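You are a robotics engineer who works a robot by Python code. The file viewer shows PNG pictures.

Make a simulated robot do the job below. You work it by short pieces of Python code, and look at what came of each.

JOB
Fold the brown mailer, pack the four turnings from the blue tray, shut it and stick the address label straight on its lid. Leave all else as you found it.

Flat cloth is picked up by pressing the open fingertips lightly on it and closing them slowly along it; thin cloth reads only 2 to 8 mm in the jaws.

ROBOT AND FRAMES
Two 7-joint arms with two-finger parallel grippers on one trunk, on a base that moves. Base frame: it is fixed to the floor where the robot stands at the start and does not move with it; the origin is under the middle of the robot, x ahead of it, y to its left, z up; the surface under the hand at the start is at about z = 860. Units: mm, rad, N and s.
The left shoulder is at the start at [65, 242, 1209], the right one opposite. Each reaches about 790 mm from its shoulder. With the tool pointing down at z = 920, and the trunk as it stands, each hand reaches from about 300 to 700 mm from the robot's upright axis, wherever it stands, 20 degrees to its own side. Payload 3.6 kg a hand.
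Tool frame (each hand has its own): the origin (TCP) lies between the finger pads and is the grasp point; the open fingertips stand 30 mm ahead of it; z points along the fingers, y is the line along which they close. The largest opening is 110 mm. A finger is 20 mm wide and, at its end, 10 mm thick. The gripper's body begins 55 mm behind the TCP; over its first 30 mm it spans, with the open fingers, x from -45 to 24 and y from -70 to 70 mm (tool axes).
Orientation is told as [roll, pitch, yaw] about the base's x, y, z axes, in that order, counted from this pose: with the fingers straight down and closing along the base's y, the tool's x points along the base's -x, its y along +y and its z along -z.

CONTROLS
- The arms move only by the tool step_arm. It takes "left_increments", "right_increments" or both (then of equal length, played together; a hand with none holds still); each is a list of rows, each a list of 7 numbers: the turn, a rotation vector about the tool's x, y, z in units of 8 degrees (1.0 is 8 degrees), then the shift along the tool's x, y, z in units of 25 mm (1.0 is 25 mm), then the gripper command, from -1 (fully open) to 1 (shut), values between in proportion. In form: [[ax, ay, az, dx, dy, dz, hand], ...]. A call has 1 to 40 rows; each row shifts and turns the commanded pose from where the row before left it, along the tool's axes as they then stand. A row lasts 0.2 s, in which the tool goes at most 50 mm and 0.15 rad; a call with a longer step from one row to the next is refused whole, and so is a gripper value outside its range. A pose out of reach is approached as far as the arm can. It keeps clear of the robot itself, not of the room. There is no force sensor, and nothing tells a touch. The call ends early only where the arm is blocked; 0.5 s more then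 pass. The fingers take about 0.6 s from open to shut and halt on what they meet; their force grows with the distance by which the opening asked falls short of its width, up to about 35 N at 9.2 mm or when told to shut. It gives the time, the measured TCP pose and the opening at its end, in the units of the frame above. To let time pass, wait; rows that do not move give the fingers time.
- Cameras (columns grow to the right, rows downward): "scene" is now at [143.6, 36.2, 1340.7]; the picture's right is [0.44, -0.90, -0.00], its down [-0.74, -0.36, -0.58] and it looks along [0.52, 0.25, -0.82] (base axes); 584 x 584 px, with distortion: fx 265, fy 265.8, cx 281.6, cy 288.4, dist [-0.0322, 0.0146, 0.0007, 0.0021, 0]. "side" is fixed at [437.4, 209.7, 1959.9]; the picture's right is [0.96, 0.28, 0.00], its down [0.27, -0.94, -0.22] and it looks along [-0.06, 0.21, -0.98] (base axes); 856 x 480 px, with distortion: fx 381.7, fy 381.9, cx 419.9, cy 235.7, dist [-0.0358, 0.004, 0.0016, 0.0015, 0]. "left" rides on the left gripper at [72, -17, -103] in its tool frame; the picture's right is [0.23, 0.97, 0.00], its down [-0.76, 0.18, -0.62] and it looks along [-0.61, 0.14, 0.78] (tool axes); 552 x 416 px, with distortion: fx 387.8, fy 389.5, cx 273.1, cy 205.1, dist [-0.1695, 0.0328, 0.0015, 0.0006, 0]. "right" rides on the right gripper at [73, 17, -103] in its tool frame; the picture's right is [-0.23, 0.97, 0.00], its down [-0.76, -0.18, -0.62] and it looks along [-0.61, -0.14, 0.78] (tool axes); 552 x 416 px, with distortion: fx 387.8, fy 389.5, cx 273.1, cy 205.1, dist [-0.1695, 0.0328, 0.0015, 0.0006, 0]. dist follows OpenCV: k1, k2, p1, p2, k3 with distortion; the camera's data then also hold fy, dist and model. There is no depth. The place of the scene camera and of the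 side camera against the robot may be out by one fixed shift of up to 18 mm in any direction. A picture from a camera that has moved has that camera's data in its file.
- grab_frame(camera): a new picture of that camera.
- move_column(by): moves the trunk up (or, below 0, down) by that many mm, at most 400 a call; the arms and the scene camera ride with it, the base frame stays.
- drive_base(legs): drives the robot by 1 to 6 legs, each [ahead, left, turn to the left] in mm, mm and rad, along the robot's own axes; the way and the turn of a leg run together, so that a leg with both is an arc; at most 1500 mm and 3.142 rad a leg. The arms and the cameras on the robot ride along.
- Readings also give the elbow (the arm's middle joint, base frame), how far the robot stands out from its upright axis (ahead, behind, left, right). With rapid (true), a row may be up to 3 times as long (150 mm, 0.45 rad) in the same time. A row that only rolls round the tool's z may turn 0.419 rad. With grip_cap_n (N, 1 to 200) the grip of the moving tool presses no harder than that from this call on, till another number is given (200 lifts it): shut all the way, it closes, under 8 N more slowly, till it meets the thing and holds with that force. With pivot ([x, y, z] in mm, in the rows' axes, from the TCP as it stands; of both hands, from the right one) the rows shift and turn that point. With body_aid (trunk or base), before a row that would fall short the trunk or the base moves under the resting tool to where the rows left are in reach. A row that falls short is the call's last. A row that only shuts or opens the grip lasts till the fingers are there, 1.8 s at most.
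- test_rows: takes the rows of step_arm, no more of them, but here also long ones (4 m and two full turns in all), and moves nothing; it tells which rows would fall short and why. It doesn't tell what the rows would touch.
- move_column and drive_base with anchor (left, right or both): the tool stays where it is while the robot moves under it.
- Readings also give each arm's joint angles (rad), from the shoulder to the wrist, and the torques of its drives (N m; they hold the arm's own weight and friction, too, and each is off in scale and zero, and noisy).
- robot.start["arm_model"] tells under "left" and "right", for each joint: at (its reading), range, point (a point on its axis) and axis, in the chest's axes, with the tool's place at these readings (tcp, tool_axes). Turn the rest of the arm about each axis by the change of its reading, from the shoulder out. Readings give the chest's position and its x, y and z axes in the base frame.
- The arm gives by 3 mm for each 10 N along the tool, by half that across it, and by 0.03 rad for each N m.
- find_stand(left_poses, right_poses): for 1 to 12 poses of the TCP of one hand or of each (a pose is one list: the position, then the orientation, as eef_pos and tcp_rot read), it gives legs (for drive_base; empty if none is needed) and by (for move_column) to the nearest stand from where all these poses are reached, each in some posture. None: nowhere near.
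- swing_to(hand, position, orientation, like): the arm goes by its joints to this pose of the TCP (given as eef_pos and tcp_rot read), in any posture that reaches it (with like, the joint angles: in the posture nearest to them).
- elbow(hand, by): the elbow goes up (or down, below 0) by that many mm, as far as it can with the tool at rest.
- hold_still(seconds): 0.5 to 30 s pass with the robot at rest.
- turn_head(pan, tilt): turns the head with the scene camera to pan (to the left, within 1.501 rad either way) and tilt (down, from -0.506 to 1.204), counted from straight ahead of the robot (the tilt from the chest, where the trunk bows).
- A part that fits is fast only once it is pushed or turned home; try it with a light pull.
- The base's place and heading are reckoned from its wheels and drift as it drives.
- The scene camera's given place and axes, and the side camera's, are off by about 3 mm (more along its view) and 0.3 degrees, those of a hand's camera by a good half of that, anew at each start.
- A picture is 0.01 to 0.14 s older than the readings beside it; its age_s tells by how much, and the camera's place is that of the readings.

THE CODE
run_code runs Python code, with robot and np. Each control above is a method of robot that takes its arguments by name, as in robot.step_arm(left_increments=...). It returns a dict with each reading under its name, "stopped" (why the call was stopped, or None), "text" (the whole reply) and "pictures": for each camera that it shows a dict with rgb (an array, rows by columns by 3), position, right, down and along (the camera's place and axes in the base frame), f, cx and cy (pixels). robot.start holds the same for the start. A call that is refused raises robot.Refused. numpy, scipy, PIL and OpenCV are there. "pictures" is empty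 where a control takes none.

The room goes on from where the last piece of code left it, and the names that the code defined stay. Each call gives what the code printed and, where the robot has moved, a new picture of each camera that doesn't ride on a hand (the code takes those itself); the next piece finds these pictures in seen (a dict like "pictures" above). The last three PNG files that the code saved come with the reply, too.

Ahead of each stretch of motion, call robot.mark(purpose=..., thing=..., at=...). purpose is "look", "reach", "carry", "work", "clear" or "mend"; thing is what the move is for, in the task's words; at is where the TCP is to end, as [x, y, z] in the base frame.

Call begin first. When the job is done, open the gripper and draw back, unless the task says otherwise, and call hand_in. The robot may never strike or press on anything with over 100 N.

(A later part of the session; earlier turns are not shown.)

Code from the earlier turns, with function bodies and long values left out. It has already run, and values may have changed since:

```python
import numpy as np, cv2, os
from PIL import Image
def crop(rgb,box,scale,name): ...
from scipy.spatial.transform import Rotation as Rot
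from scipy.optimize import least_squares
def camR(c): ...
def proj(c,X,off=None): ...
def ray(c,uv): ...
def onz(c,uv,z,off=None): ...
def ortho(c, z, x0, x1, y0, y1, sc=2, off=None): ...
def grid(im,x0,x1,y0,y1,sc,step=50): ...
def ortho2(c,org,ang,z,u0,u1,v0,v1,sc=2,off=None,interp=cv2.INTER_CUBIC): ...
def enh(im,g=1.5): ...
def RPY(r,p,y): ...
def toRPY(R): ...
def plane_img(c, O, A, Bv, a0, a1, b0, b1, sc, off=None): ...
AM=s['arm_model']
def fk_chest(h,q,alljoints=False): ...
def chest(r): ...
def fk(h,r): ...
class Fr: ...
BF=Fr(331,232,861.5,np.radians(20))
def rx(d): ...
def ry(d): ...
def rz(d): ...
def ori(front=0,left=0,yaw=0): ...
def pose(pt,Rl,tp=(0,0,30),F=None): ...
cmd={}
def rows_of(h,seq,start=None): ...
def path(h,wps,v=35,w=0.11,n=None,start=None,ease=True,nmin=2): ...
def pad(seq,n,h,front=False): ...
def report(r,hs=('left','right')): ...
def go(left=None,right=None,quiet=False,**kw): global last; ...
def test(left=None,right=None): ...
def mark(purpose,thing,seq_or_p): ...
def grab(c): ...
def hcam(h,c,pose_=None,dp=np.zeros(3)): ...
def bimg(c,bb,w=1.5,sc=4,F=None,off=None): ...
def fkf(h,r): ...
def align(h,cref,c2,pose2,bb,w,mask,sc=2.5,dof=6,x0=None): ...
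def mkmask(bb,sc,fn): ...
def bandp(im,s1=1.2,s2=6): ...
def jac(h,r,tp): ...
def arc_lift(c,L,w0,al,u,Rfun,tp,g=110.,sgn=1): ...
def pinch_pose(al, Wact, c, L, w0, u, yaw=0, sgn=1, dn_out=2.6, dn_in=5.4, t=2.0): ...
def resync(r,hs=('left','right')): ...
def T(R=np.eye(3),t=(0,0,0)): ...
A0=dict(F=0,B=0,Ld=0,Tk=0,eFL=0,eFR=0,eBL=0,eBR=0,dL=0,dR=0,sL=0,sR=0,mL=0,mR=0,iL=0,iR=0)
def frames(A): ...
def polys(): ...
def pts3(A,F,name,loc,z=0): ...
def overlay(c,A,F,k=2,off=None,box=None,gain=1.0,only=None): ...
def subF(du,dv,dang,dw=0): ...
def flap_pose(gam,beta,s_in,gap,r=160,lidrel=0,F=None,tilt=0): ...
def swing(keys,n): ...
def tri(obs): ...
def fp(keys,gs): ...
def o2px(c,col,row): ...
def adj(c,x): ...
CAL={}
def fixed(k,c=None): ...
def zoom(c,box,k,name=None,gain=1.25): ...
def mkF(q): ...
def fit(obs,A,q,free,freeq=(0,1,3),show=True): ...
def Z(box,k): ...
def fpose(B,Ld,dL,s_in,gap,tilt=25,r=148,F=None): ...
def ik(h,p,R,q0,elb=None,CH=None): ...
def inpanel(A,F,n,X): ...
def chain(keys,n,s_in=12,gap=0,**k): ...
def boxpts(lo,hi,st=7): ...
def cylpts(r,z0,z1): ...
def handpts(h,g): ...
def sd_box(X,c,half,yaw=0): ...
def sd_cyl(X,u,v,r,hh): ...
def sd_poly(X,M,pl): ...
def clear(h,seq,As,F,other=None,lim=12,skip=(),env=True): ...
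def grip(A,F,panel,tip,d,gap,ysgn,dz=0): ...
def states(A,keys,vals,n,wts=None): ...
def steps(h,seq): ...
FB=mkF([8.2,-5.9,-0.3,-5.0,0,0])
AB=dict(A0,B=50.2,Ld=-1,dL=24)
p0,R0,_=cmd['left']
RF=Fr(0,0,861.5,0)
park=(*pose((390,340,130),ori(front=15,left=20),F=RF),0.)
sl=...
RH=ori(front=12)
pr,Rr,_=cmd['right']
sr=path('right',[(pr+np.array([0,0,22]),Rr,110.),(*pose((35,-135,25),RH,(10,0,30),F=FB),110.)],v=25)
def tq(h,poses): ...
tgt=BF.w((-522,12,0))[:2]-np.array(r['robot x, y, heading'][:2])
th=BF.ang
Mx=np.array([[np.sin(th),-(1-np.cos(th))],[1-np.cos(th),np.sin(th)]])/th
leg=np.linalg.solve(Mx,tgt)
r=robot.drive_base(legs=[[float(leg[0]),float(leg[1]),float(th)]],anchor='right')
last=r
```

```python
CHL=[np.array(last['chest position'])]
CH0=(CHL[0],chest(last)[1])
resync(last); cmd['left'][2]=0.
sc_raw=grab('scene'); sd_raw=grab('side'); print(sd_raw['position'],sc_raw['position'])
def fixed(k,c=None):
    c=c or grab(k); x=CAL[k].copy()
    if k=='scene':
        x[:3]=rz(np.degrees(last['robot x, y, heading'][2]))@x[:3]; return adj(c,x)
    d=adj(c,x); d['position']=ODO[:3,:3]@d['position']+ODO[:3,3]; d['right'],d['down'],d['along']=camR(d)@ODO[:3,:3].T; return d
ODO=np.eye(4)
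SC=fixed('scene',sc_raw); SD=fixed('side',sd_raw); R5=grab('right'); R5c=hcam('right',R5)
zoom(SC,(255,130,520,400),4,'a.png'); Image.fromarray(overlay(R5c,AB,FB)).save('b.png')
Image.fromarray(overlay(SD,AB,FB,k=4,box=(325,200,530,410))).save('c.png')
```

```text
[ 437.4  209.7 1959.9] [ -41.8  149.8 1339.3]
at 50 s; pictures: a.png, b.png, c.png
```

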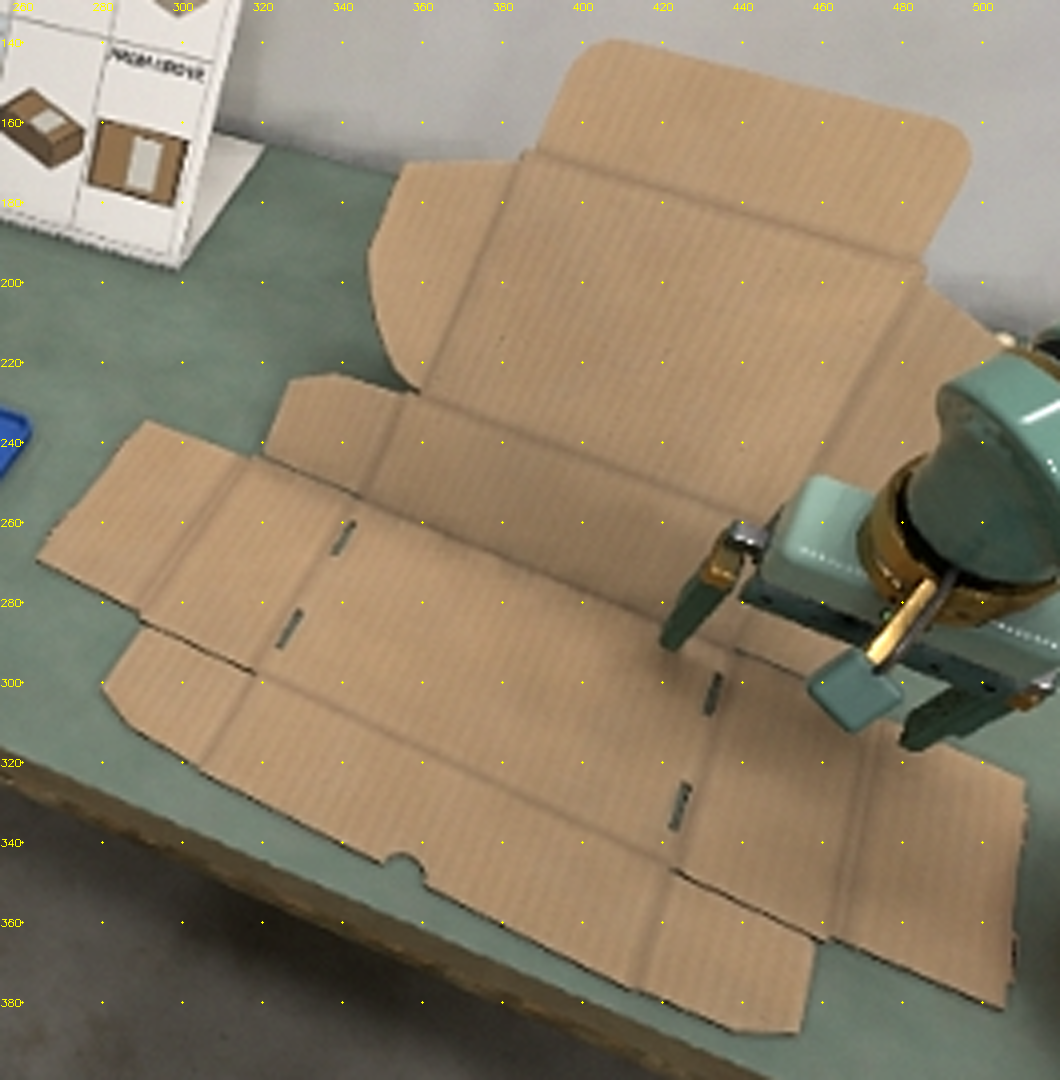

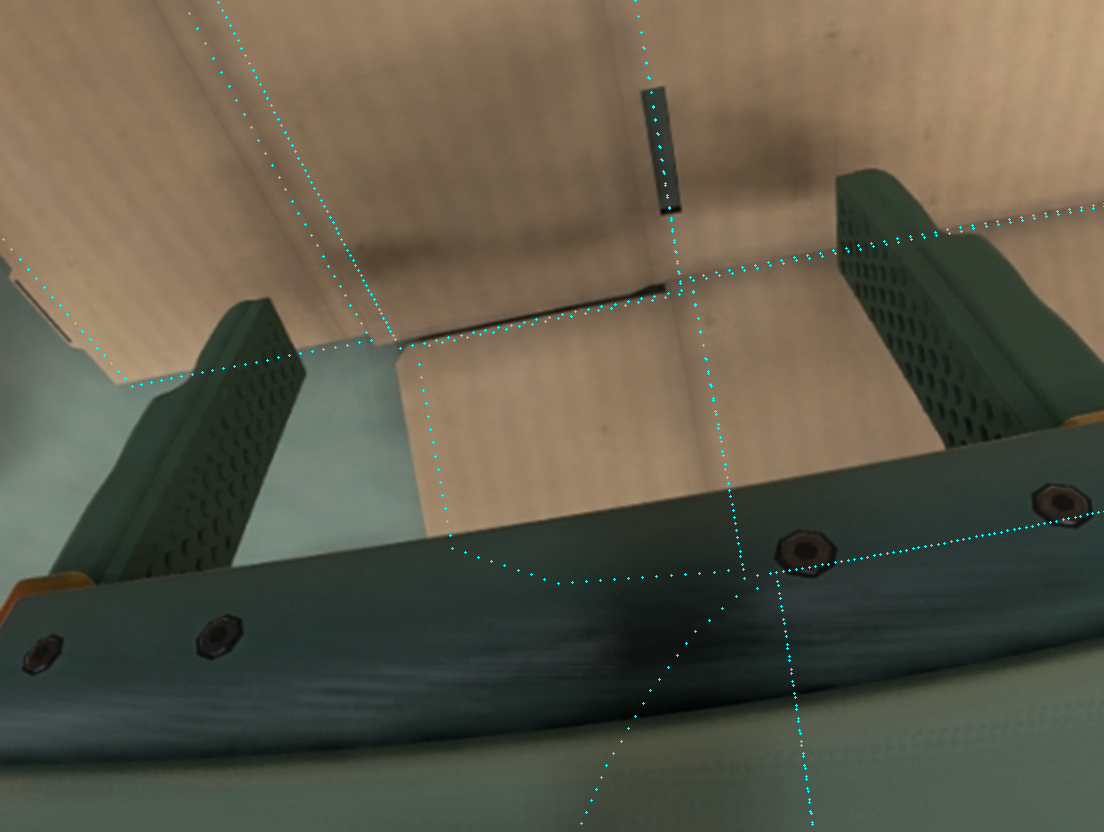

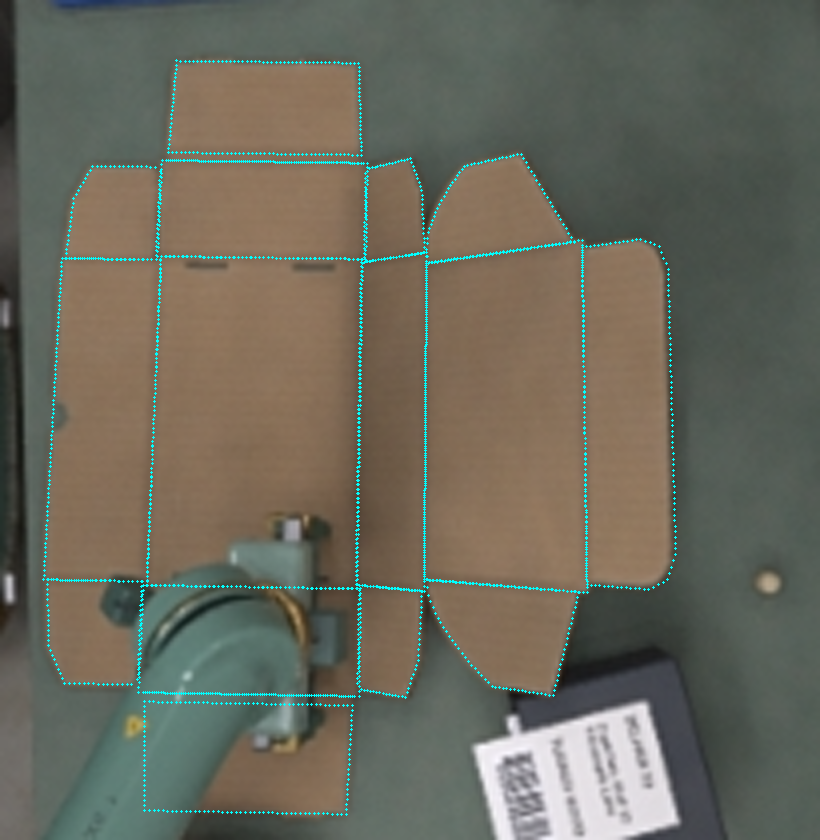

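```python
from scipy.ndimage import map_coordinates
def cardness(rgb):
    x=cv2.GaussianBlur(rgb.astype(np.float32),(0,0),.6); return x[...,0]-x[...,1]
def edge_obs(c,A,F,rng=4,only=None):
    H,W=c['rgb'].shape[:2]; K=3; m=np.zeros((H*K,W*K),np.uint8); PL=polys(); fr=frames(A); S=[]
    for n,pl in PL.items():
        L=np.vstack([a[:2]+np.outer(np.arange(k)/k,(b-a)[:2]) for a,b in zip(pl,np.roll(pl,-1,0)) for k in [max(1,int(np.linalg.norm(b-a)/4))]])
        uv=proj(c,pts3(A,F,n,L))
        if uv.min()>-3000: cv2.fillPoly(m,[np.round((uv+.5)*K).astype(np.int32)],1)
        if only and n not in only: continue
        for a,b in zip(pl,np.roll(pl,-1,0)):
            k=int(np.linalg.norm(b-a)/7)
            if n[0]=='d' and max(a[0],b[0])<64: continue
            for t in (np.arange(k)+.5)/max(k,1): S.append((n,(a+t*(b-a))[:2],(b-a)[:2]/np.linalg.norm(b-a)))
    m=cv2.morphologyEx(m,cv2.MORPH_CLOSE,np.ones((7,7),np.uint8))
    g=cardness(c['rgb']); out=[]; ts=np.arange(-rng-2,rng+2.01,.25)
    for n,l,d in S:
        q=proj(c,pts3(A,F,n,[l,l+d])); 
        if not(8<q[0,0]<W-8 and 8<q[0,1]<H-8): continue
        t=q[1]-q[0]; nr=np.array([t[1],-t[0]])/np.linalg.norm(t)
        ins=[m[tuple(np.round((q[0]+s_*nr+.5)*K).astype(int)[::-1])] for s_ in (-4,-2,2,4)]
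        if ins==[0,0,1,1]: nr=-nr
        elif ins!=[1,1,0,0]: continue
        pr=map_coordinates(g,(q[0][1]+ts*nr[1],q[0][0]+ts*nr[0]),order=1,mode='nearest')
        hi,lo=pr[:6].mean(),pr[-6:].mean()
        if hi<10 or hi>45 or lo>5 or hi-lo<10: continue
        i=np.argmax(pr<(hi+lo)/2); 
        if i==0: continue
        tt=ts[i-1]+.25*(pr[i-1]-(hi+lo)/2)/(pr[i-1]-pr[i]); out.append((c,n,l,q[0]+tt*nr,nr))
    return out
def efit(cams,A,q,free=(),freeq=(0,1,3),rngs=(6,3,2),pts=(),only=None):
    q=np.array(q,float); A=dict(A)
    for rng in rngs:
        O=[edge_obs(c,A,mkF(q),rng,only) for c in cams]; G=[]
        for o in O:
            for n in {x[1] for x in o}:
                oo=[x for x in o if x[1]==n]; G.append((oo[0][0],n,np.array([(*x[2],0,1) for x in oo]),np.array([x[3] for x in oo]),np.array([x[4] for x in oo])))
        def mk(x):
            A2=dict(A); A2.update(zip(free,map(float,x[:len(free)]))); q2=q.copy(); q2[list(freeq)]=x[len(free):]; return A2,q2
        x0=np.r_[[A[k] for k in free],q[list(freeq)]]
        def f(x):
            A2,q2=mk(x); F2=mkF(q2); fr=frames(A2)
            e=[((proj(c,F2.w((L@fr[n].T)[:,:3]))-px)*nr).sum(1) for c,n,L,px,nr in G]
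            e+=[2*(proj(c,pts3(A2,F2,n,l,0))[0]-px) for c,n,l,px in pts]
            return np.r_[np.concatenate(e),(x-x0)*.02]
        r=least_squares(f,x0,loss='cauchy',f_scale=.7); A,q=mk(r.x)
    print({k:round(A[k],1) for k in free},'frame',q.round(1),'n',[len(o) for o in O],'med',np.median(np.abs(r.fun)).round(2))
    return A,mkF(q)
Aa,Fsd=efit([SD],AB,FB.q,['B','Ld','dL'])
Ab,Fsc=efit([SC],AB,FB.q+[0,-5,0,0,0,0],['B','Ld','dL'],(0,1,2,3))
Ab,Fsc=efit([SC],Aa,FB.q+[0,-5,0,0,0,0],[],(0,1,2,3))
c=Z((0,0),2)
o=[(R5c,'base',(24,-108.5),c(653,89)),(R5c,'base',(54,-108.5),c(671,213)),(R5c,'iR',(68,-70),c(118,384)),(R5c,'sR',(75.5,-71),c(374,346))]
fit(o,Aa,Fsc.q,[],(0,1,2,3))
```

```text
{'B': 48.7, 'Ld': 1.5, 'dL': 21.2} frame [ 7.4 -6.1 -0.3 -4.8  0.   0. ] n [225] med 0.16
{'B': 49.2, 'Ld': -1.6, 'dL': 19.9} frame [  4.4 -11.4   1.6  -5.3   0.    0. ] n [223] med 0.2
{} frame [  5.3 -11.6  -0.3  -5.3   0.    0. ] n [221] med 0.28
{} frame [  7.6 -12.   -2.6  -5.    0.    0. ] res [0.5 0.4 0.8 2.1]
at 50 s; pictures: none, as the robot has not moved
```

```python
Fo=mkF([6,-11.8,-.3,-5.15,0,0]); Fw=mkF([7.4,-6.1,-.3,-4.8,0,0])
ODO=T(Fo.R,Fo.o)@np.linalg.inv(T(Fw.R,Fw.o))
BF0=BF; BF=Fr(*(ODO[:3,:3]@BF0.o+ODO[:3,3]),BF0.ang+np.radians(-.35))
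FB=mkF([7.4,-6.1,-.3,-4.8,0,0]); AB=dict(A0,B=49.5,Ld=-.5,dL=22)
print('robot at',BF.l([*last['robot x, y, heading'][:2],861]))
RP=ori(front=35,left=5)
push0=(*pose((-173,5,-24),RP,(-10,0,30)),0.)
sl=path('left',[(*pose((-160,120,70),ori(front=25,left=5),(-10,0,30)),0.),(*pose((-174,15,10),RP,(-10,0,30)),0.),push0])
holdR=(*pose((35,-135,-1.5),RH,(10,0,30),F=FB),110.)
sr=path('right',[holdR],v=10)
clear('left',sl,AB,FB,('right',holdR)); print(len(sl),steps('left',sl))
r=test(sl,sr)
if 'every row' in r['text']:
    mark('reach','brown mailer (front wall)',sl)
    r=go(sl,pad(sr,len(sl),'right',True)); CHL.append(np.array(r['chest position']))
    print(r['right_joint torques'])
    L16=grab('left'); Image.fromarray(overlay(hcam('left',L16),AB,FB)).save('a.png')
```

```text
robot at [-520.75   22.4    -0.5 ]
left clear: {}
15 (np.float64(0.043), np.float64(34.0))
left hand would fall short: row 5, 6, 7, 8, 9, 10, 11, 12, 13 (row 5: joint 4 at its end (1 is at the shoulder); short by 19.0 mm and 0.017 rad; the last pose is in reach with the trunk moved by 50.0 mm; with body_aid the robot looks for a place from which the rows are in reach)
at 50 s; pictures: scene, side
```

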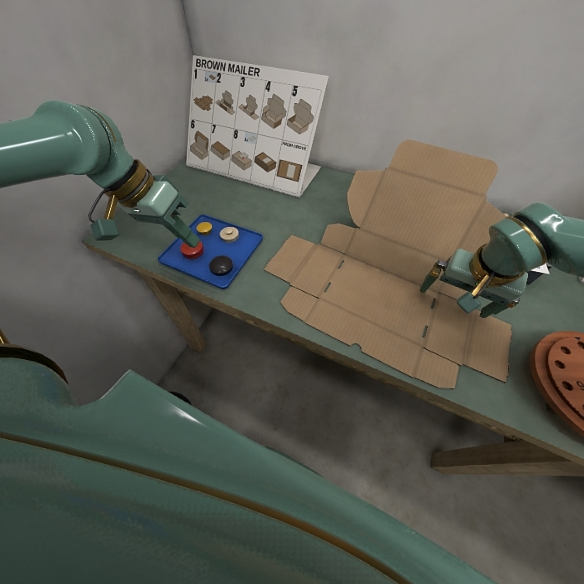

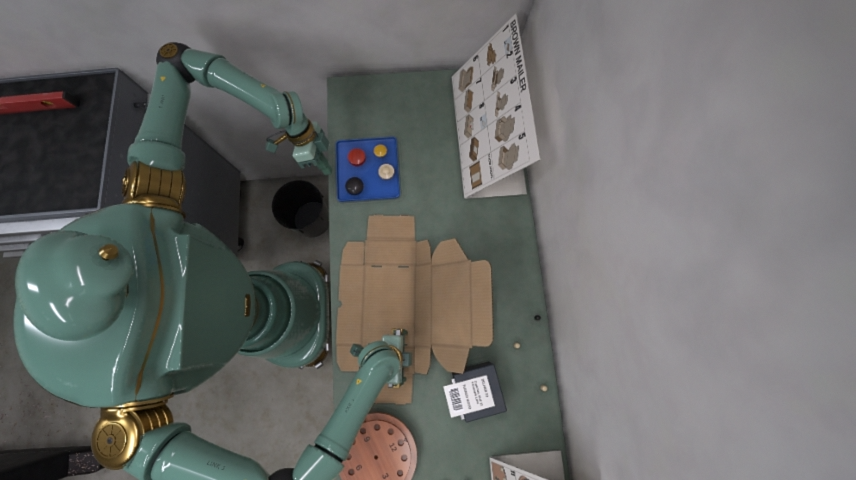

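```python
def reach(h,seq):
    sh=CH0[0]+CH0[1]@np.array(AM[h]['point'][1]); d=[np.linalg.norm(p-190*R[:,2]-sh) for p,R,g in seq]
    print(h,'wrist-shoulder',round(min(d)),int(np.argmin(d)),round(max(d)),int(np.argmax(d)))
RP=ori(front=35,left=0)
push0=(*pose((-173,5,-24),RP,(-10,0,30)),0.)
sl=path('left',[(*pose((-125,290,85),ori(front=3,left=8),(-10,0,30)),0.),(*pose((-135,110,45),ori(front=15,left=0),(-10,0,30)),0.),(*pose((-174,18,14),ori(front=31),(-10,0,30)),0.),push0],v=40)
reach('left',sl); clear('left',sl,AB,FB,('right',holdR)); print(len(sl),steps('left',sl))
r=test(sl,sr)
if 'every row' in r['text']:
    mark('reach','brown mailer (front wall)',sl)
    r=go(sl,pad(sr,len(sl),'right',True)); CHL.append(np.array(r['chest position']))
    print(r['right_joint torques'])
    L16=grab('left'); Image.fromarray(overlay(hcam('left',L16),AB,FB)).save('a.png')
```

```text
left wrist-shoulder 298 6 353 13
left clear: {}
14 (np.float64(0.098), np.float64(39.8))
left hand would fall short: row 12, 13, 14 (row 12: the arm would meet the robot's body; short by 22.0 mm and 0.07 rad; the last pose is in reach with the trunk moved by 50.0 mm; with body_aid the robot looks for a place from which the rows are in reach)
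at 50 s; pictures: scene, side
```

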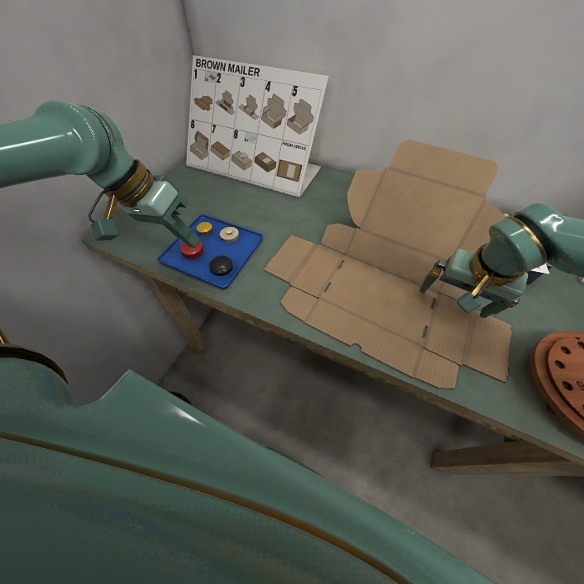

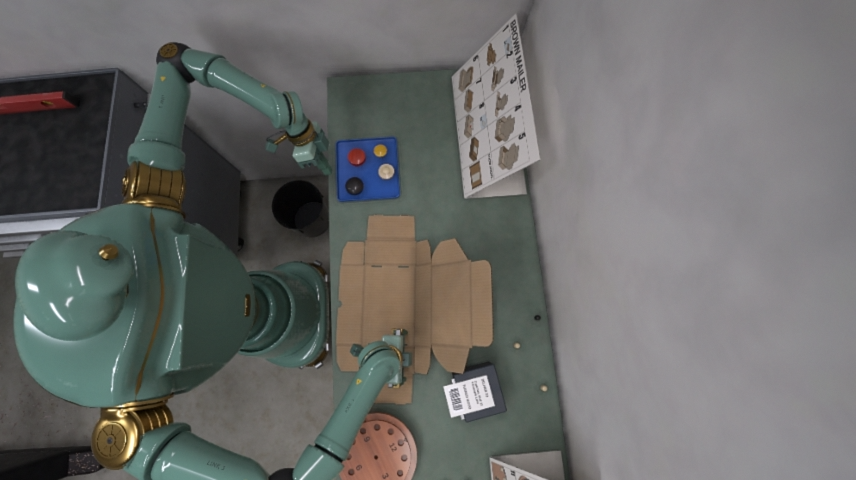

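```python
FB2=mkF([-34,14,-.3,0,0,0])
def fpush(th,F,v=-5,r0=70.,e=15.,t0=24.):
    a=np.radians(th); t1=90-t0
    if th<=t1: r_,tp,tl=r0,(-10,0,30-e),t0
    else: r_,tp,tl=r0-e,(-10,0,30),t0*(1-(th-t1)/(180-t1))
    pt=(-73-r_*np.cos(a)-np.sin(a),v,1+r_*np.sin(a)-np.cos(a))
    return (*pose(pt,ori(front=tl),tp,F=F),0.)
push0=fpush(0,FB2,r0=75.5); print(BF.l(push0[0]+push0[1]@[-10,0,30]))
sl=path('left',[(*pose((-125,290,85),ori(front=3,left=8),(-10,0,30)),0.),(*pose((-135,110,45),ori(front=12,left=0),(-10,0,30)),0.),(*pose((-175,20,14),ori(front=22),(-10,0,30)),0.),push0],v=40)
ths=np.r_[0,np.arange(5,176,8)]; sf=[fpush(t,FB2) for t in ths]
holdR2=(*pose((35,-135,-1.5),RH,(10,0,30),F=FB2),110.)
clear('left',sl,AB,FB,('right',holdR)); clear('left',sf,[dict(AB,F=t) for t in ths],FB2,('right',holdR2),lim=20)
clear('right',[holdR2]*len(ths),[dict(AB,F=t) for t in ths],FB2,lim=20)
r=test(sl+sf,sr+path('right',[holdR2],start=sr[-1]))
if 'every row' in r['text']:
    mark('reach','brown mailer (front wall)',sl)
    r=go(sl,pad(sr,len(sl),'right',True)); CHL.append(np.array(r['chest position']))
    print(r['right_joint torques'])
    L16=grab('left'); Image.fromarray(overlay(hcam('left',L16),AB,FB)).save('a.png')
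```

```text
[-176.4    9.   -14. ]
left clear: {}
left clear: {'f+/F': (-0.9, 4), 'f-/F': (-0.9, 4), 'f+/base': (6.2, 22), 'f-/base': (6.2, 22), 'f+/table': (7.9, 22), 'f-/table': (7.9, 22), 'body/other': (18.4, 22)}
right clear: {'f+/table': (-1.8, 0), 'f-/table': (-1.8, 0), 'f+/base': (-0.6, 0), 'f-/mR': (-0.6, 0), 'f-/iR': (-0.6, 0), 'f-/sR': (3.0, 0), 'f+/B': (17.5, 0)}
every row is in reach
t 54.7 rows 14
left cmd tip [-185.5    9.   -18.1] | eef-cmd [0.5 0.7 0.4] fk-cmd [ 0.1  1.2 -0.5] rot [ 0.  -0.1  0. ] open 0.2 q [0.965, 0.201, -1.573, 2.107, 1.351, -2.403, 2.63] elbow [-225.  291.  135.]
right cmd tip [  40.7 -144.4    0.3] | eef-cmd [0.  0.2 3.5] fk-cmd [-0.   0.1  3.6] rot [-0.1 -0.3  0. ] open 109.9 q [1.731, 0.473, -2.039, 1.511, -2.066, 1.213, -2.274] elbow [-168. -346.  341.]
[10.65, 0.6, 3.42, -0.21, 0.35, 0.08, -0.01]
at 55 s; pictures: scene, side, a.png
```

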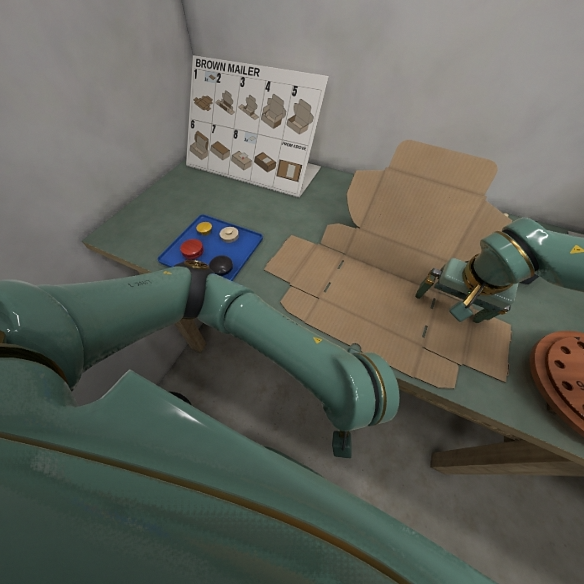

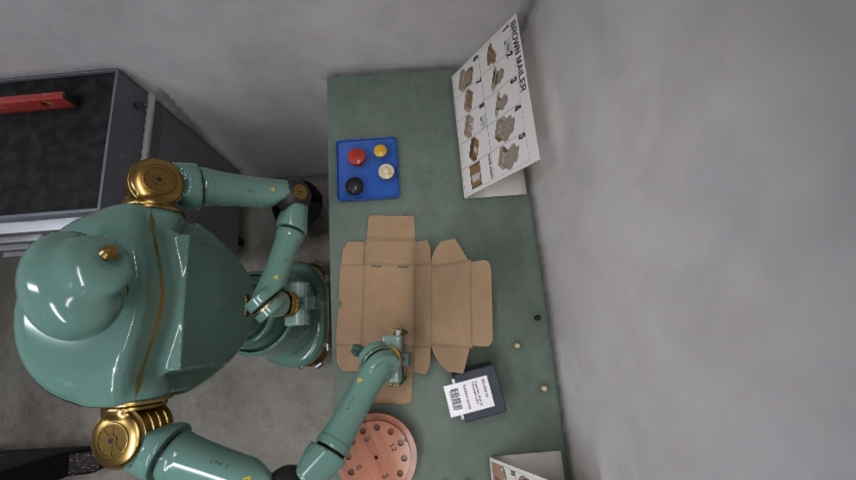

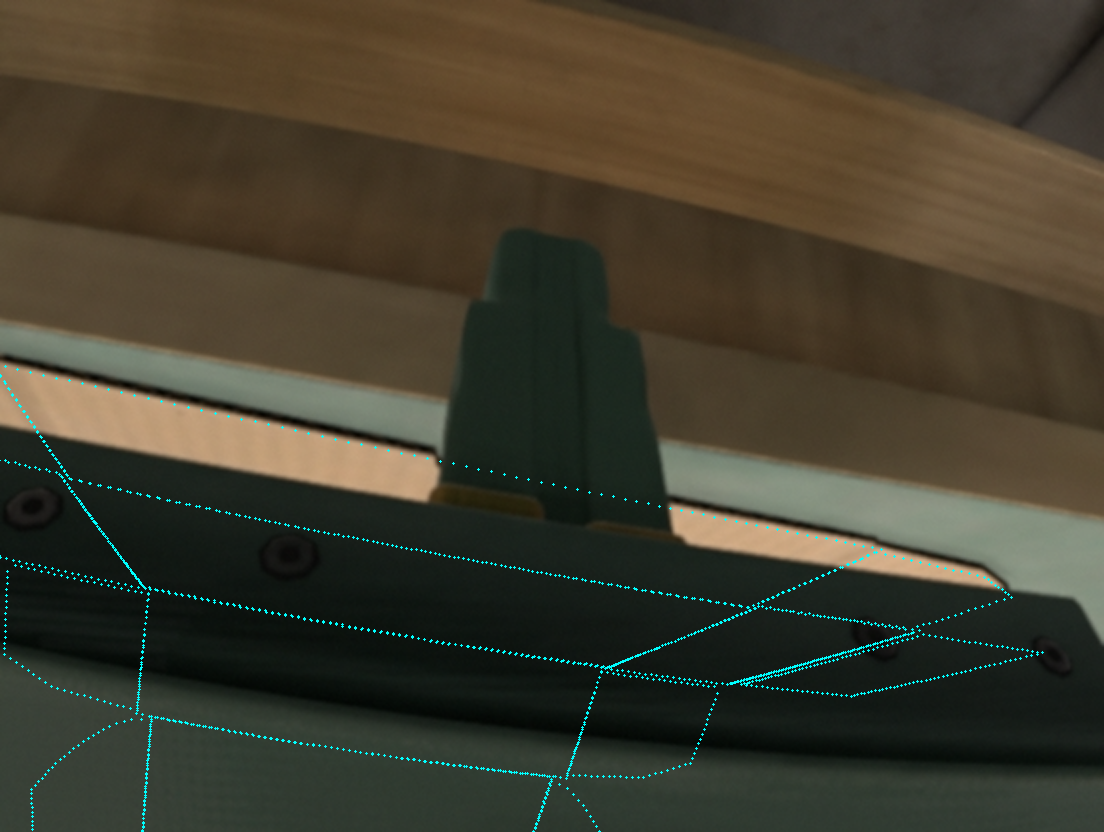

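```python
def fpush(th,F,v=0,r0=70.,e=15.,t0=24.):
    a=np.radians(th); t1=90-t0
    if th<=t1: r_,tp,tl=r0,(-10,0,30-e),t0
    else: r_,tp,tl=r0-e,(-10,0,30),t0*(1-(th-t1)/(180-t1))
    pt=(-73-r_*np.cos(a)-np.sin(a),v,1+r_*np.sin(a)-np.cos(a))
    return (*pose(pt,ori(front=tl),tp,F=F),28.)
holdR2=(*pose((35,-135,-.7),RH,(10,0,30),F=FB2),110.)
sr=path('right',[holdR2],n=8)
sl=path('left',[fpush(0,FB2,r0=77)],n=4)
mark('carry','brown mailer',sr)
r=go(sl,sr); CHL.append(np.array(r['chest position'])); CH0=(np.mean(CHL,0),CH0[1])
SC=fixed('scene'); SD=fixed('side')
_,Fa=efit([SD],AB,FB2.q,['B','Ld','dL']); _,Fb=efit([SC],AB,FB2.q,['B','Ld','dL'])
L17=grab('left'); Image.fromarray(overlay(hcam('left',L17),AB,Fa)).save('a.png')
```

```text
t 56.8 rows 8
left cmd tip [-187.    14.   -18.1] | eef-cmd [ 1.3  0.1 -0.5] fk-cmd [ 0.1 -0.5  0.9] rot [ 0.  -0.1  0. ] open 28.2 q [0.965, 0.211, -1.574, 2.124, 1.356, -2.412, 2.641] elbow [-225.  295.  139.]
right cmd tip [  10.8 -121.     1.1] | eef-cmd [2.1 0.1 2.4] fk-cmd [ 0.8 -0.6  2.6] rot [-0.  -0.3 -0.2] open 110.0 q [1.745, 0.471, -2.051, 1.637, -2.121, 1.213, -2.215] elbow [-168. -343.  350.]
{'B': 61.0, 'Ld': -1.8, 'dL': -19.7} frame [-11.    8.7  -0.3  -5.7   0.    0. ] n [141] med 0.23
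{'B': 48.4, 'Ld': -6.1, 'dL': 26.6} frame [-12.    9.   -0.3  -5.5   0.    0. ] n [177] med 0.24
at 57 s; pictures: scene, side, a.png
```

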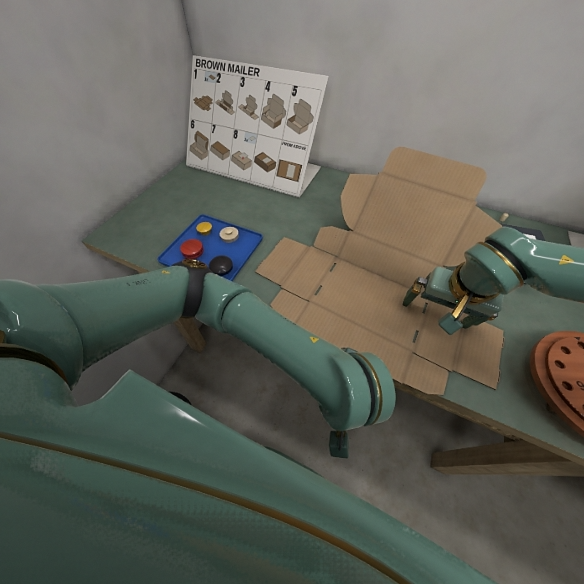

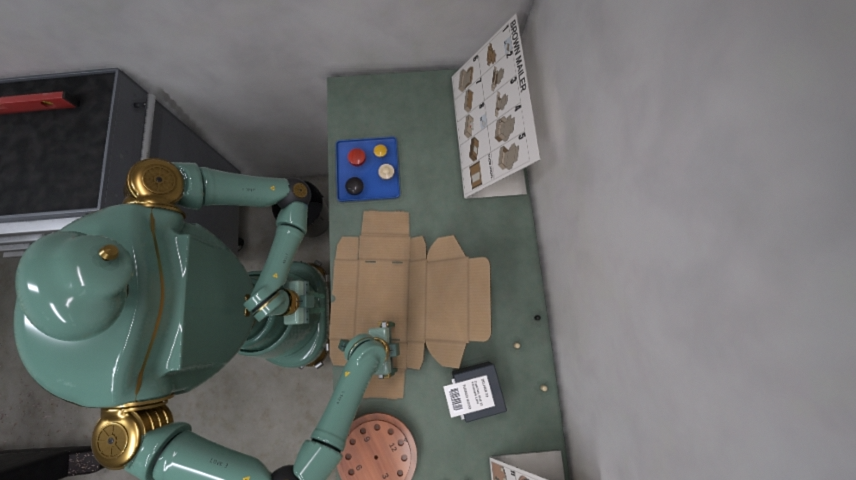

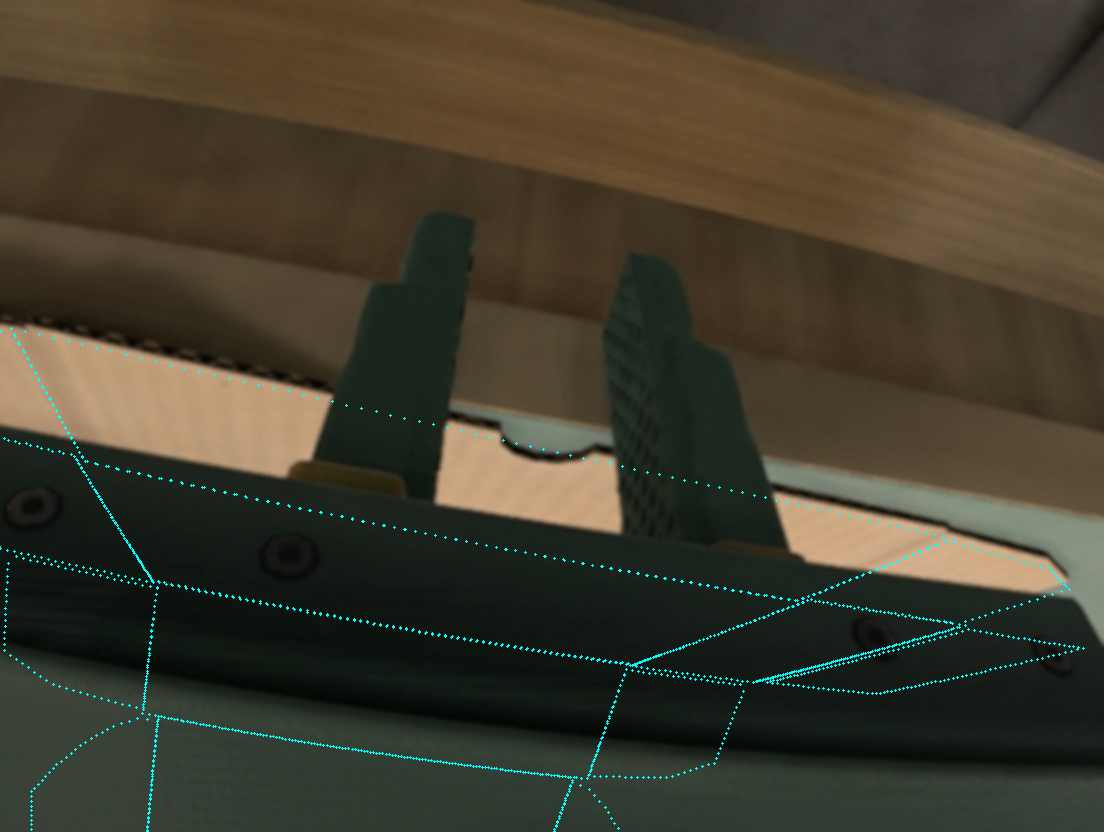

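```python
pr,Rr,_=cmd['right']
Rr2=rz(3)@Rr; tipr=pr+Rr@[10,0,30]
d1=tipr+np.array([0,0,-2.2]); d2=d1+BF.R@np.array([-25,6,0])
sr=path('right',[(d1-Rr@[10,0,30],Rr,110.)],n=1); sr+=path('right',[(d2-Rr2@[10,0,30],Rr2,110.)],n=7,start=sr[-1])
mark('carry','brown mailer',sr)
r=go(right=sr); CHL.append(np.array(r['chest position'])); CH0=(np.mean(CHL,0),CH0[1])
SC=fixed('scene'); SD=fixed('side')
q=[-32,13,-.3,-5.5,0,0]
_,Fa=efit([SD],AB,q,[]); Ab,Fb=efit([SD,SC],AB,Fa.q,['B','Ld','dL'])
L17=grab('left'); Image.fromarray(overlay(hcam('left',L17),Ab,Fb)).save('a.png')
p,R=fkf('right',r); print('holder tips',Fb.l(p+R@[10,60,30]),Fb.l(p+R@[10,-60,30]))
```

```text
t 58.8 rows 8
right cmd tip [ -14.2 -114.5   -1.1] | eef-cmd [ 2.6 -0.5  4.8] fk-cmd [ 1.5 -0.1  5. ] rot [ 0.  -0.4 -0.3] open 110.0 q [1.758, 0.489, -2.066, 1.742, -2.169, 1.213, -2.166] elbow [-171. -348.  353.]
{} frame [-31.3  14.4  -0.3  -5.4   0.    0. ] n [168] med 0.21
{'B': 42.5, 'Ld': -0.5, 'dL': 22.2} frame [-31.9  14.6  -0.3  -5.5   0.    0. ] n [220, 176] med 0.25
holder tips [ 13.72 -68.65   2.08] [  30.72 -187.44    2.02]
at 59 s; pictures: scene, side, a.png
```

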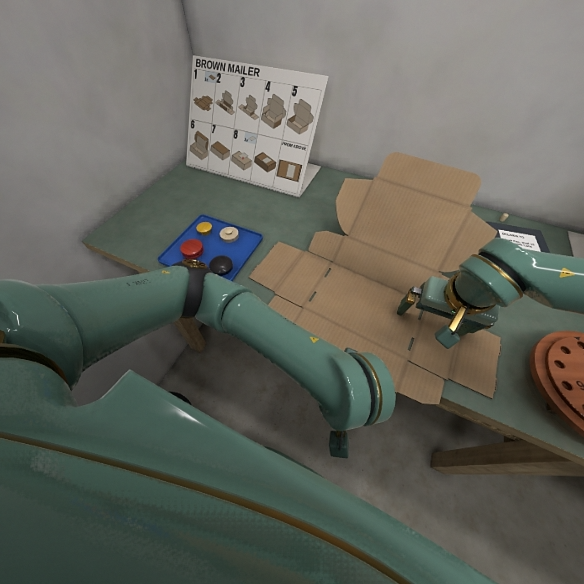

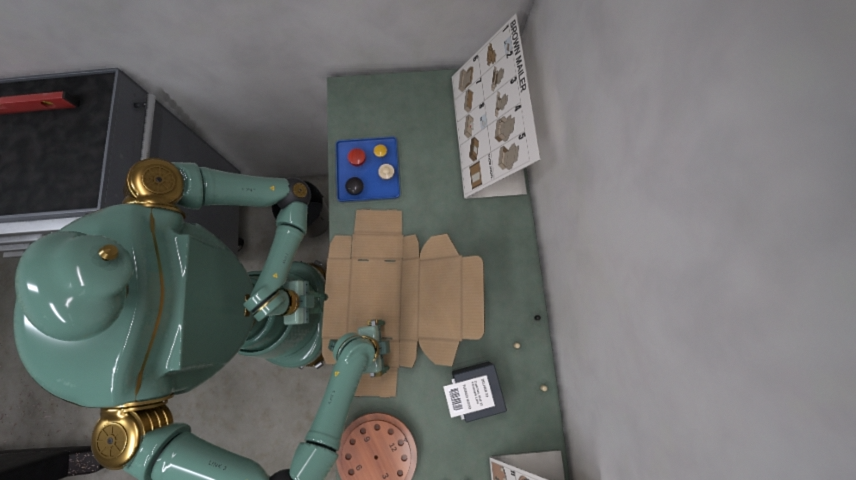

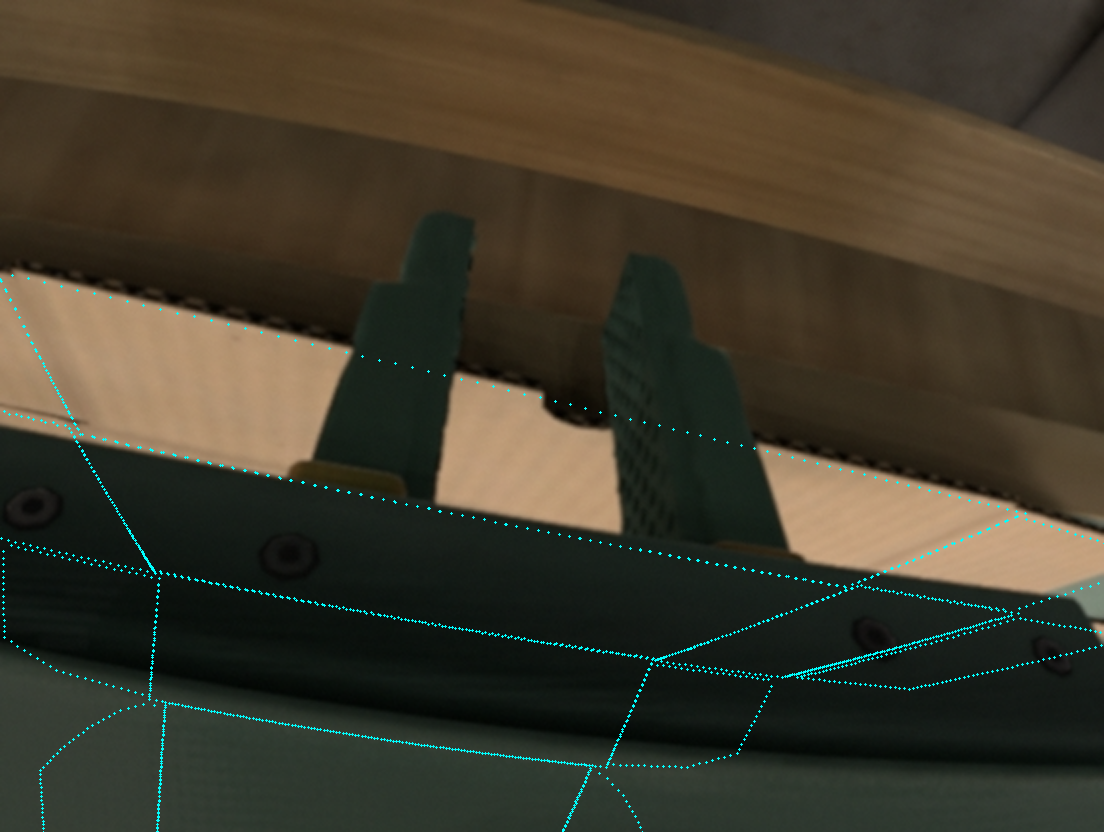

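```python
FB2=Fb; AB=dict(A0,B=42.5,Ld=-.5,dL=22)
ths=[3,8,14,21,29,37,45,53,61,69,77,85,93,101,109,117,123,125]
sl=path('left',[fpush(0,FB2,r0=70.5)],n=3)+[fpush(t,FB2) for t in ths]
print(steps('left',sl)); clear('left',sl[3:],[dict(AB,F=t) for t in ths],FB2,('right',cmd['right']),lim=20)
r=test(sl+[fpush(t,FB2) for t in (140,155,175)])
if 'every row' in r['text']:
    mark('work','brown mailer (front wall)',sl)
    r=go(sl); CHL.append(np.array(r['chest position'])); print(r['left_joint torques']); report(r,['right'])
    SC=fixed('scene'); SD=fixed('side'); A1=dict(AB,F=125)
    Aq,Fq=efit([SD,SC],A1,FB2.q,['B','Ld'],only=['iL','iR','Tk','dR','dL','eBL','eBR'])
    L18=grab('left'); Image.fromarray(np.hstack([overlay(hcam('left',L18),Aq,Fq,k=1.5),overlay(SC,Aq,Fq,k=2.4,box=(240,140,520,400))])).save('a.png')
```

```text
(np.float64(0.041), np.float64(9.8))
left clear: {'f+/F': (-0.9, 4), 'f-/F': (-0.9, 4), 'f+/table': (7.6, 2), 'f-/table': (11.1, 2)}
every row is in reach
t 63.4 rows 21
left cmd tip [-83.7  19.5  44.3] | eef-cmd [-1.4  0.7  0.3] fk-cmd [-2.   0.1  1. ] rot [-0.2  0.1 -0.1] open 28.2 q [1.155, 0.227, -1.26, 1.84, 1.707, -2.269, 2.135] elbow [-187.  300.  196.]
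[13.44, 0.08, 5.92, 2.22, -0.77, -0.32, 0.05]
right cmd tip [ -14.2 -114.5   -1.1] | eef-cmd [1.  0.8 5.2] fk-cmd [0.4 0.1 4.7] rot [ 0.  -0.4 -0.3] open 110.0 q [1.758, 0.489, -2.066, 1.744, -2.169, 1.215, -2.164] elbow [-171. -348.  353.]
{'B': 42.3, 'Ld': -0.4} frame [-29.6  15.3  -0.3  -6.4   0.    0. ] n [163, 118] med 0.22
at 63 s; pictures: scene, side, a.png
```

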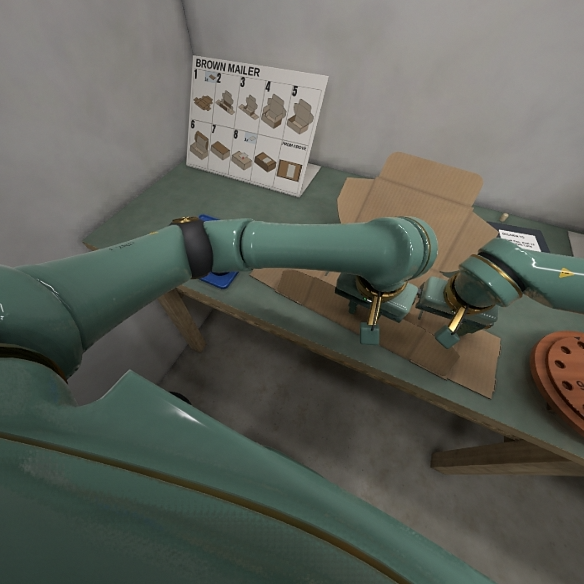

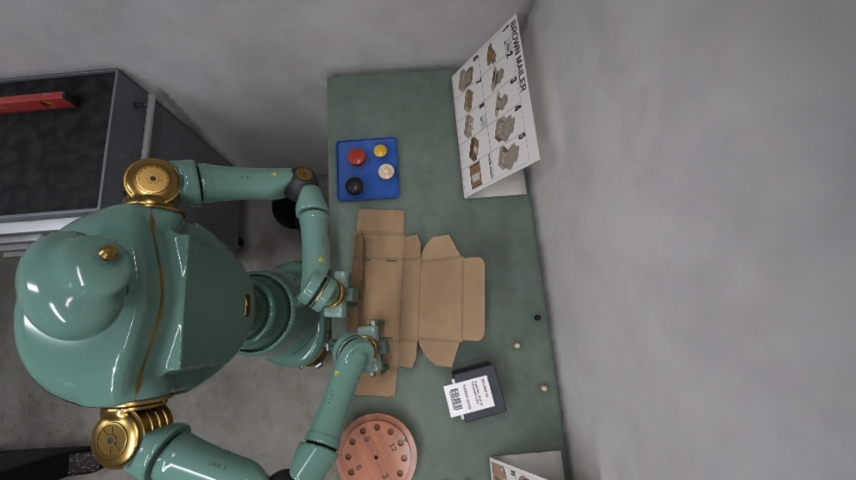

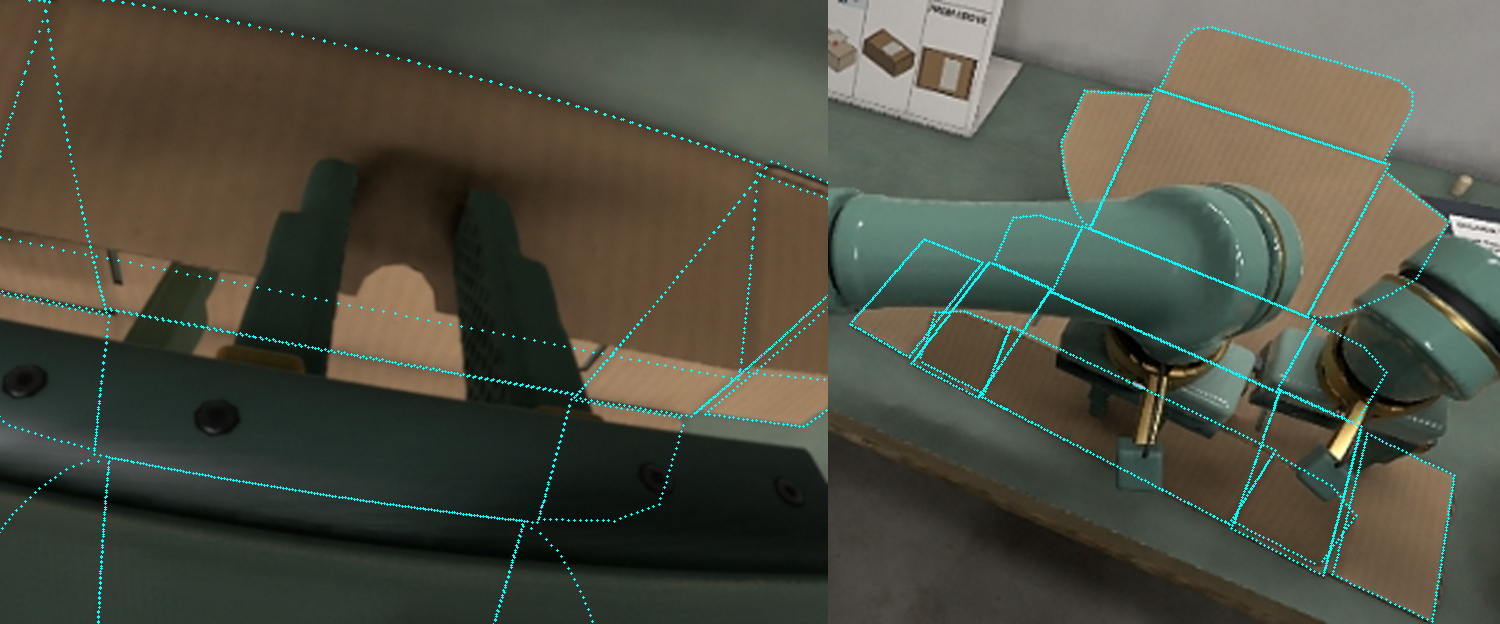

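```python
FB2=Fq
ths=[129,135,142,149,156,162,167,171,174,175]
sl=[fpush(t,FB2,r0=70.5) for t in ths]
mark('work','brown mailer (front wall)',sl)
r=go(sl); CHL.append(np.array(r['chest position'])); print(r['left_joint torques'])
SC=fixed('scene'); SD=fixed('side'); A1=dict(AB,F=175)
Aq,Fq=efit([SD,SC],A1,FB2.q,['B','Ld'],only=['iL','iR','Tk','dR','dL','eBL','eBR'])
L18=grab('left'); Image.fromarray(np.hstack([overlay(hcam('left',L18),Aq,Fq,k=1.5),overlay(SC,Aq,Fq,k=2.4,box=(240,140,520,400))])).save('a.png')
```

```text
t 65.6 rows 10
left cmd tip [-57.2  18.4   6.3] | eef-cmd [-1.2  0.3 11.6] fk-cmd [-1.8  0.4 12.1] rot [-0.2 -0.9 -0.2] open 27.3 q [1.143, 0.154, -1.201, 1.538, 1.759, -2.217, 1.888] elbow [-183.  278.  190.]
[5.58, -1.4, -0.21, -0.36, -0.44, 0.71, 0.04]
{'B': 42.3, 'Ld': -0.3} frame [-27.7  15.   -0.3  -7.    0.    0. ] n [163, 115] med 0.22
at 66 s; pictures: scene, side, a.png
```

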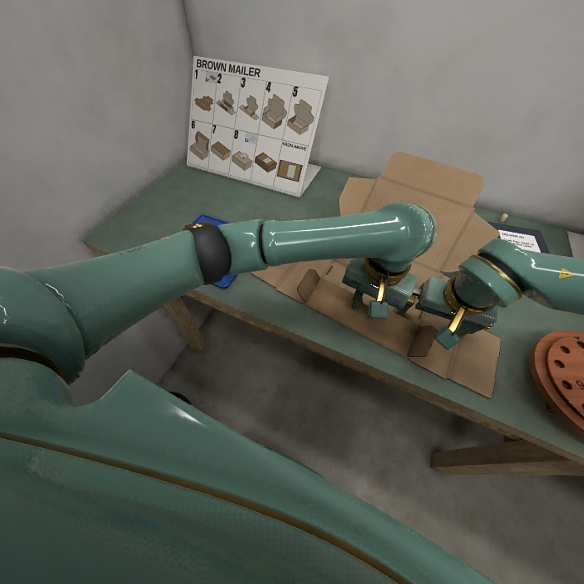

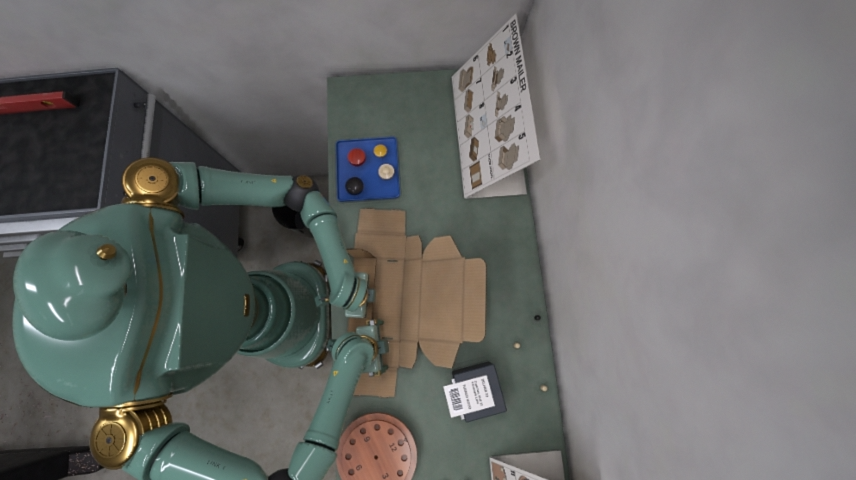

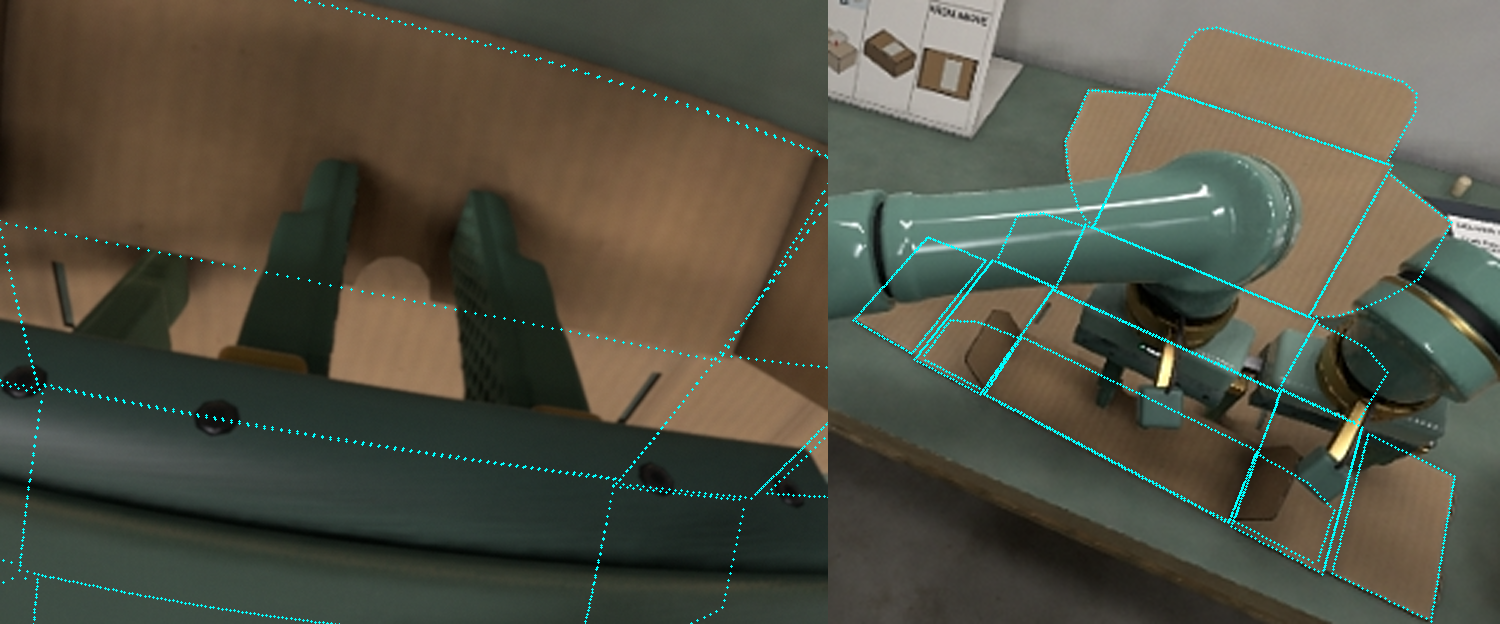

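```python
FB2=Fq
ths=[168,158,148,138,127,116,105,94,83,72,62,53,47]
def fp2(t):
    a=np.radians(t); r_=55.; tl=24*np.clip((180-t)/114,0,1)
    pt=(-73-r_*np.cos(a)-np.sin(a),0,1+r_*np.sin(a)-np.cos(a))
    return (*pose(pt,ori(front=tl),(-10,0,30),F=FB2),28.)
sl=[fp2(t) if t>60 else fpush(t,FB2,r0=72) for t in ths]
mark('work','brown mailer (front wall)',sl)
r=go(sl); CHL.append(np.array(r['chest position'])); print(r['left_joint torques'])
SC=fixed('scene'); SD=fixed('side'); A1=dict(AB,F=62,eFL=-20,eFR=-20)
L18=grab('left'); L18c=hcam('left',L18)
Image.fromarray(np.hstack([overlay(L18c,A1,FB2,k=1.5),overlay(SC,A1,FB2,k=2.4,box=(240,140,520,400))])).save('a.png')
zoom(SD,(320,200,440,410),5,'b.png')
```

```text
t 68.7 rows 13
left cmd tip [-152.6   30.4   34.9] | eef-cmd [ 0.3 -0.4  0.1] fk-cmd [-0.1  0.5  1.9] rot [-0.2  0.   0.1] open 27.9 q [1.084, 0.297, -1.45, 2.201, 1.492, -2.367, 2.442] elbow [-204.  319.  175.]
[11.27, -1.19, 5.48, 3.47, -0.31, -0.26, -0.01]
at 69 s; pictures: scene, side, a.png, b.png
```

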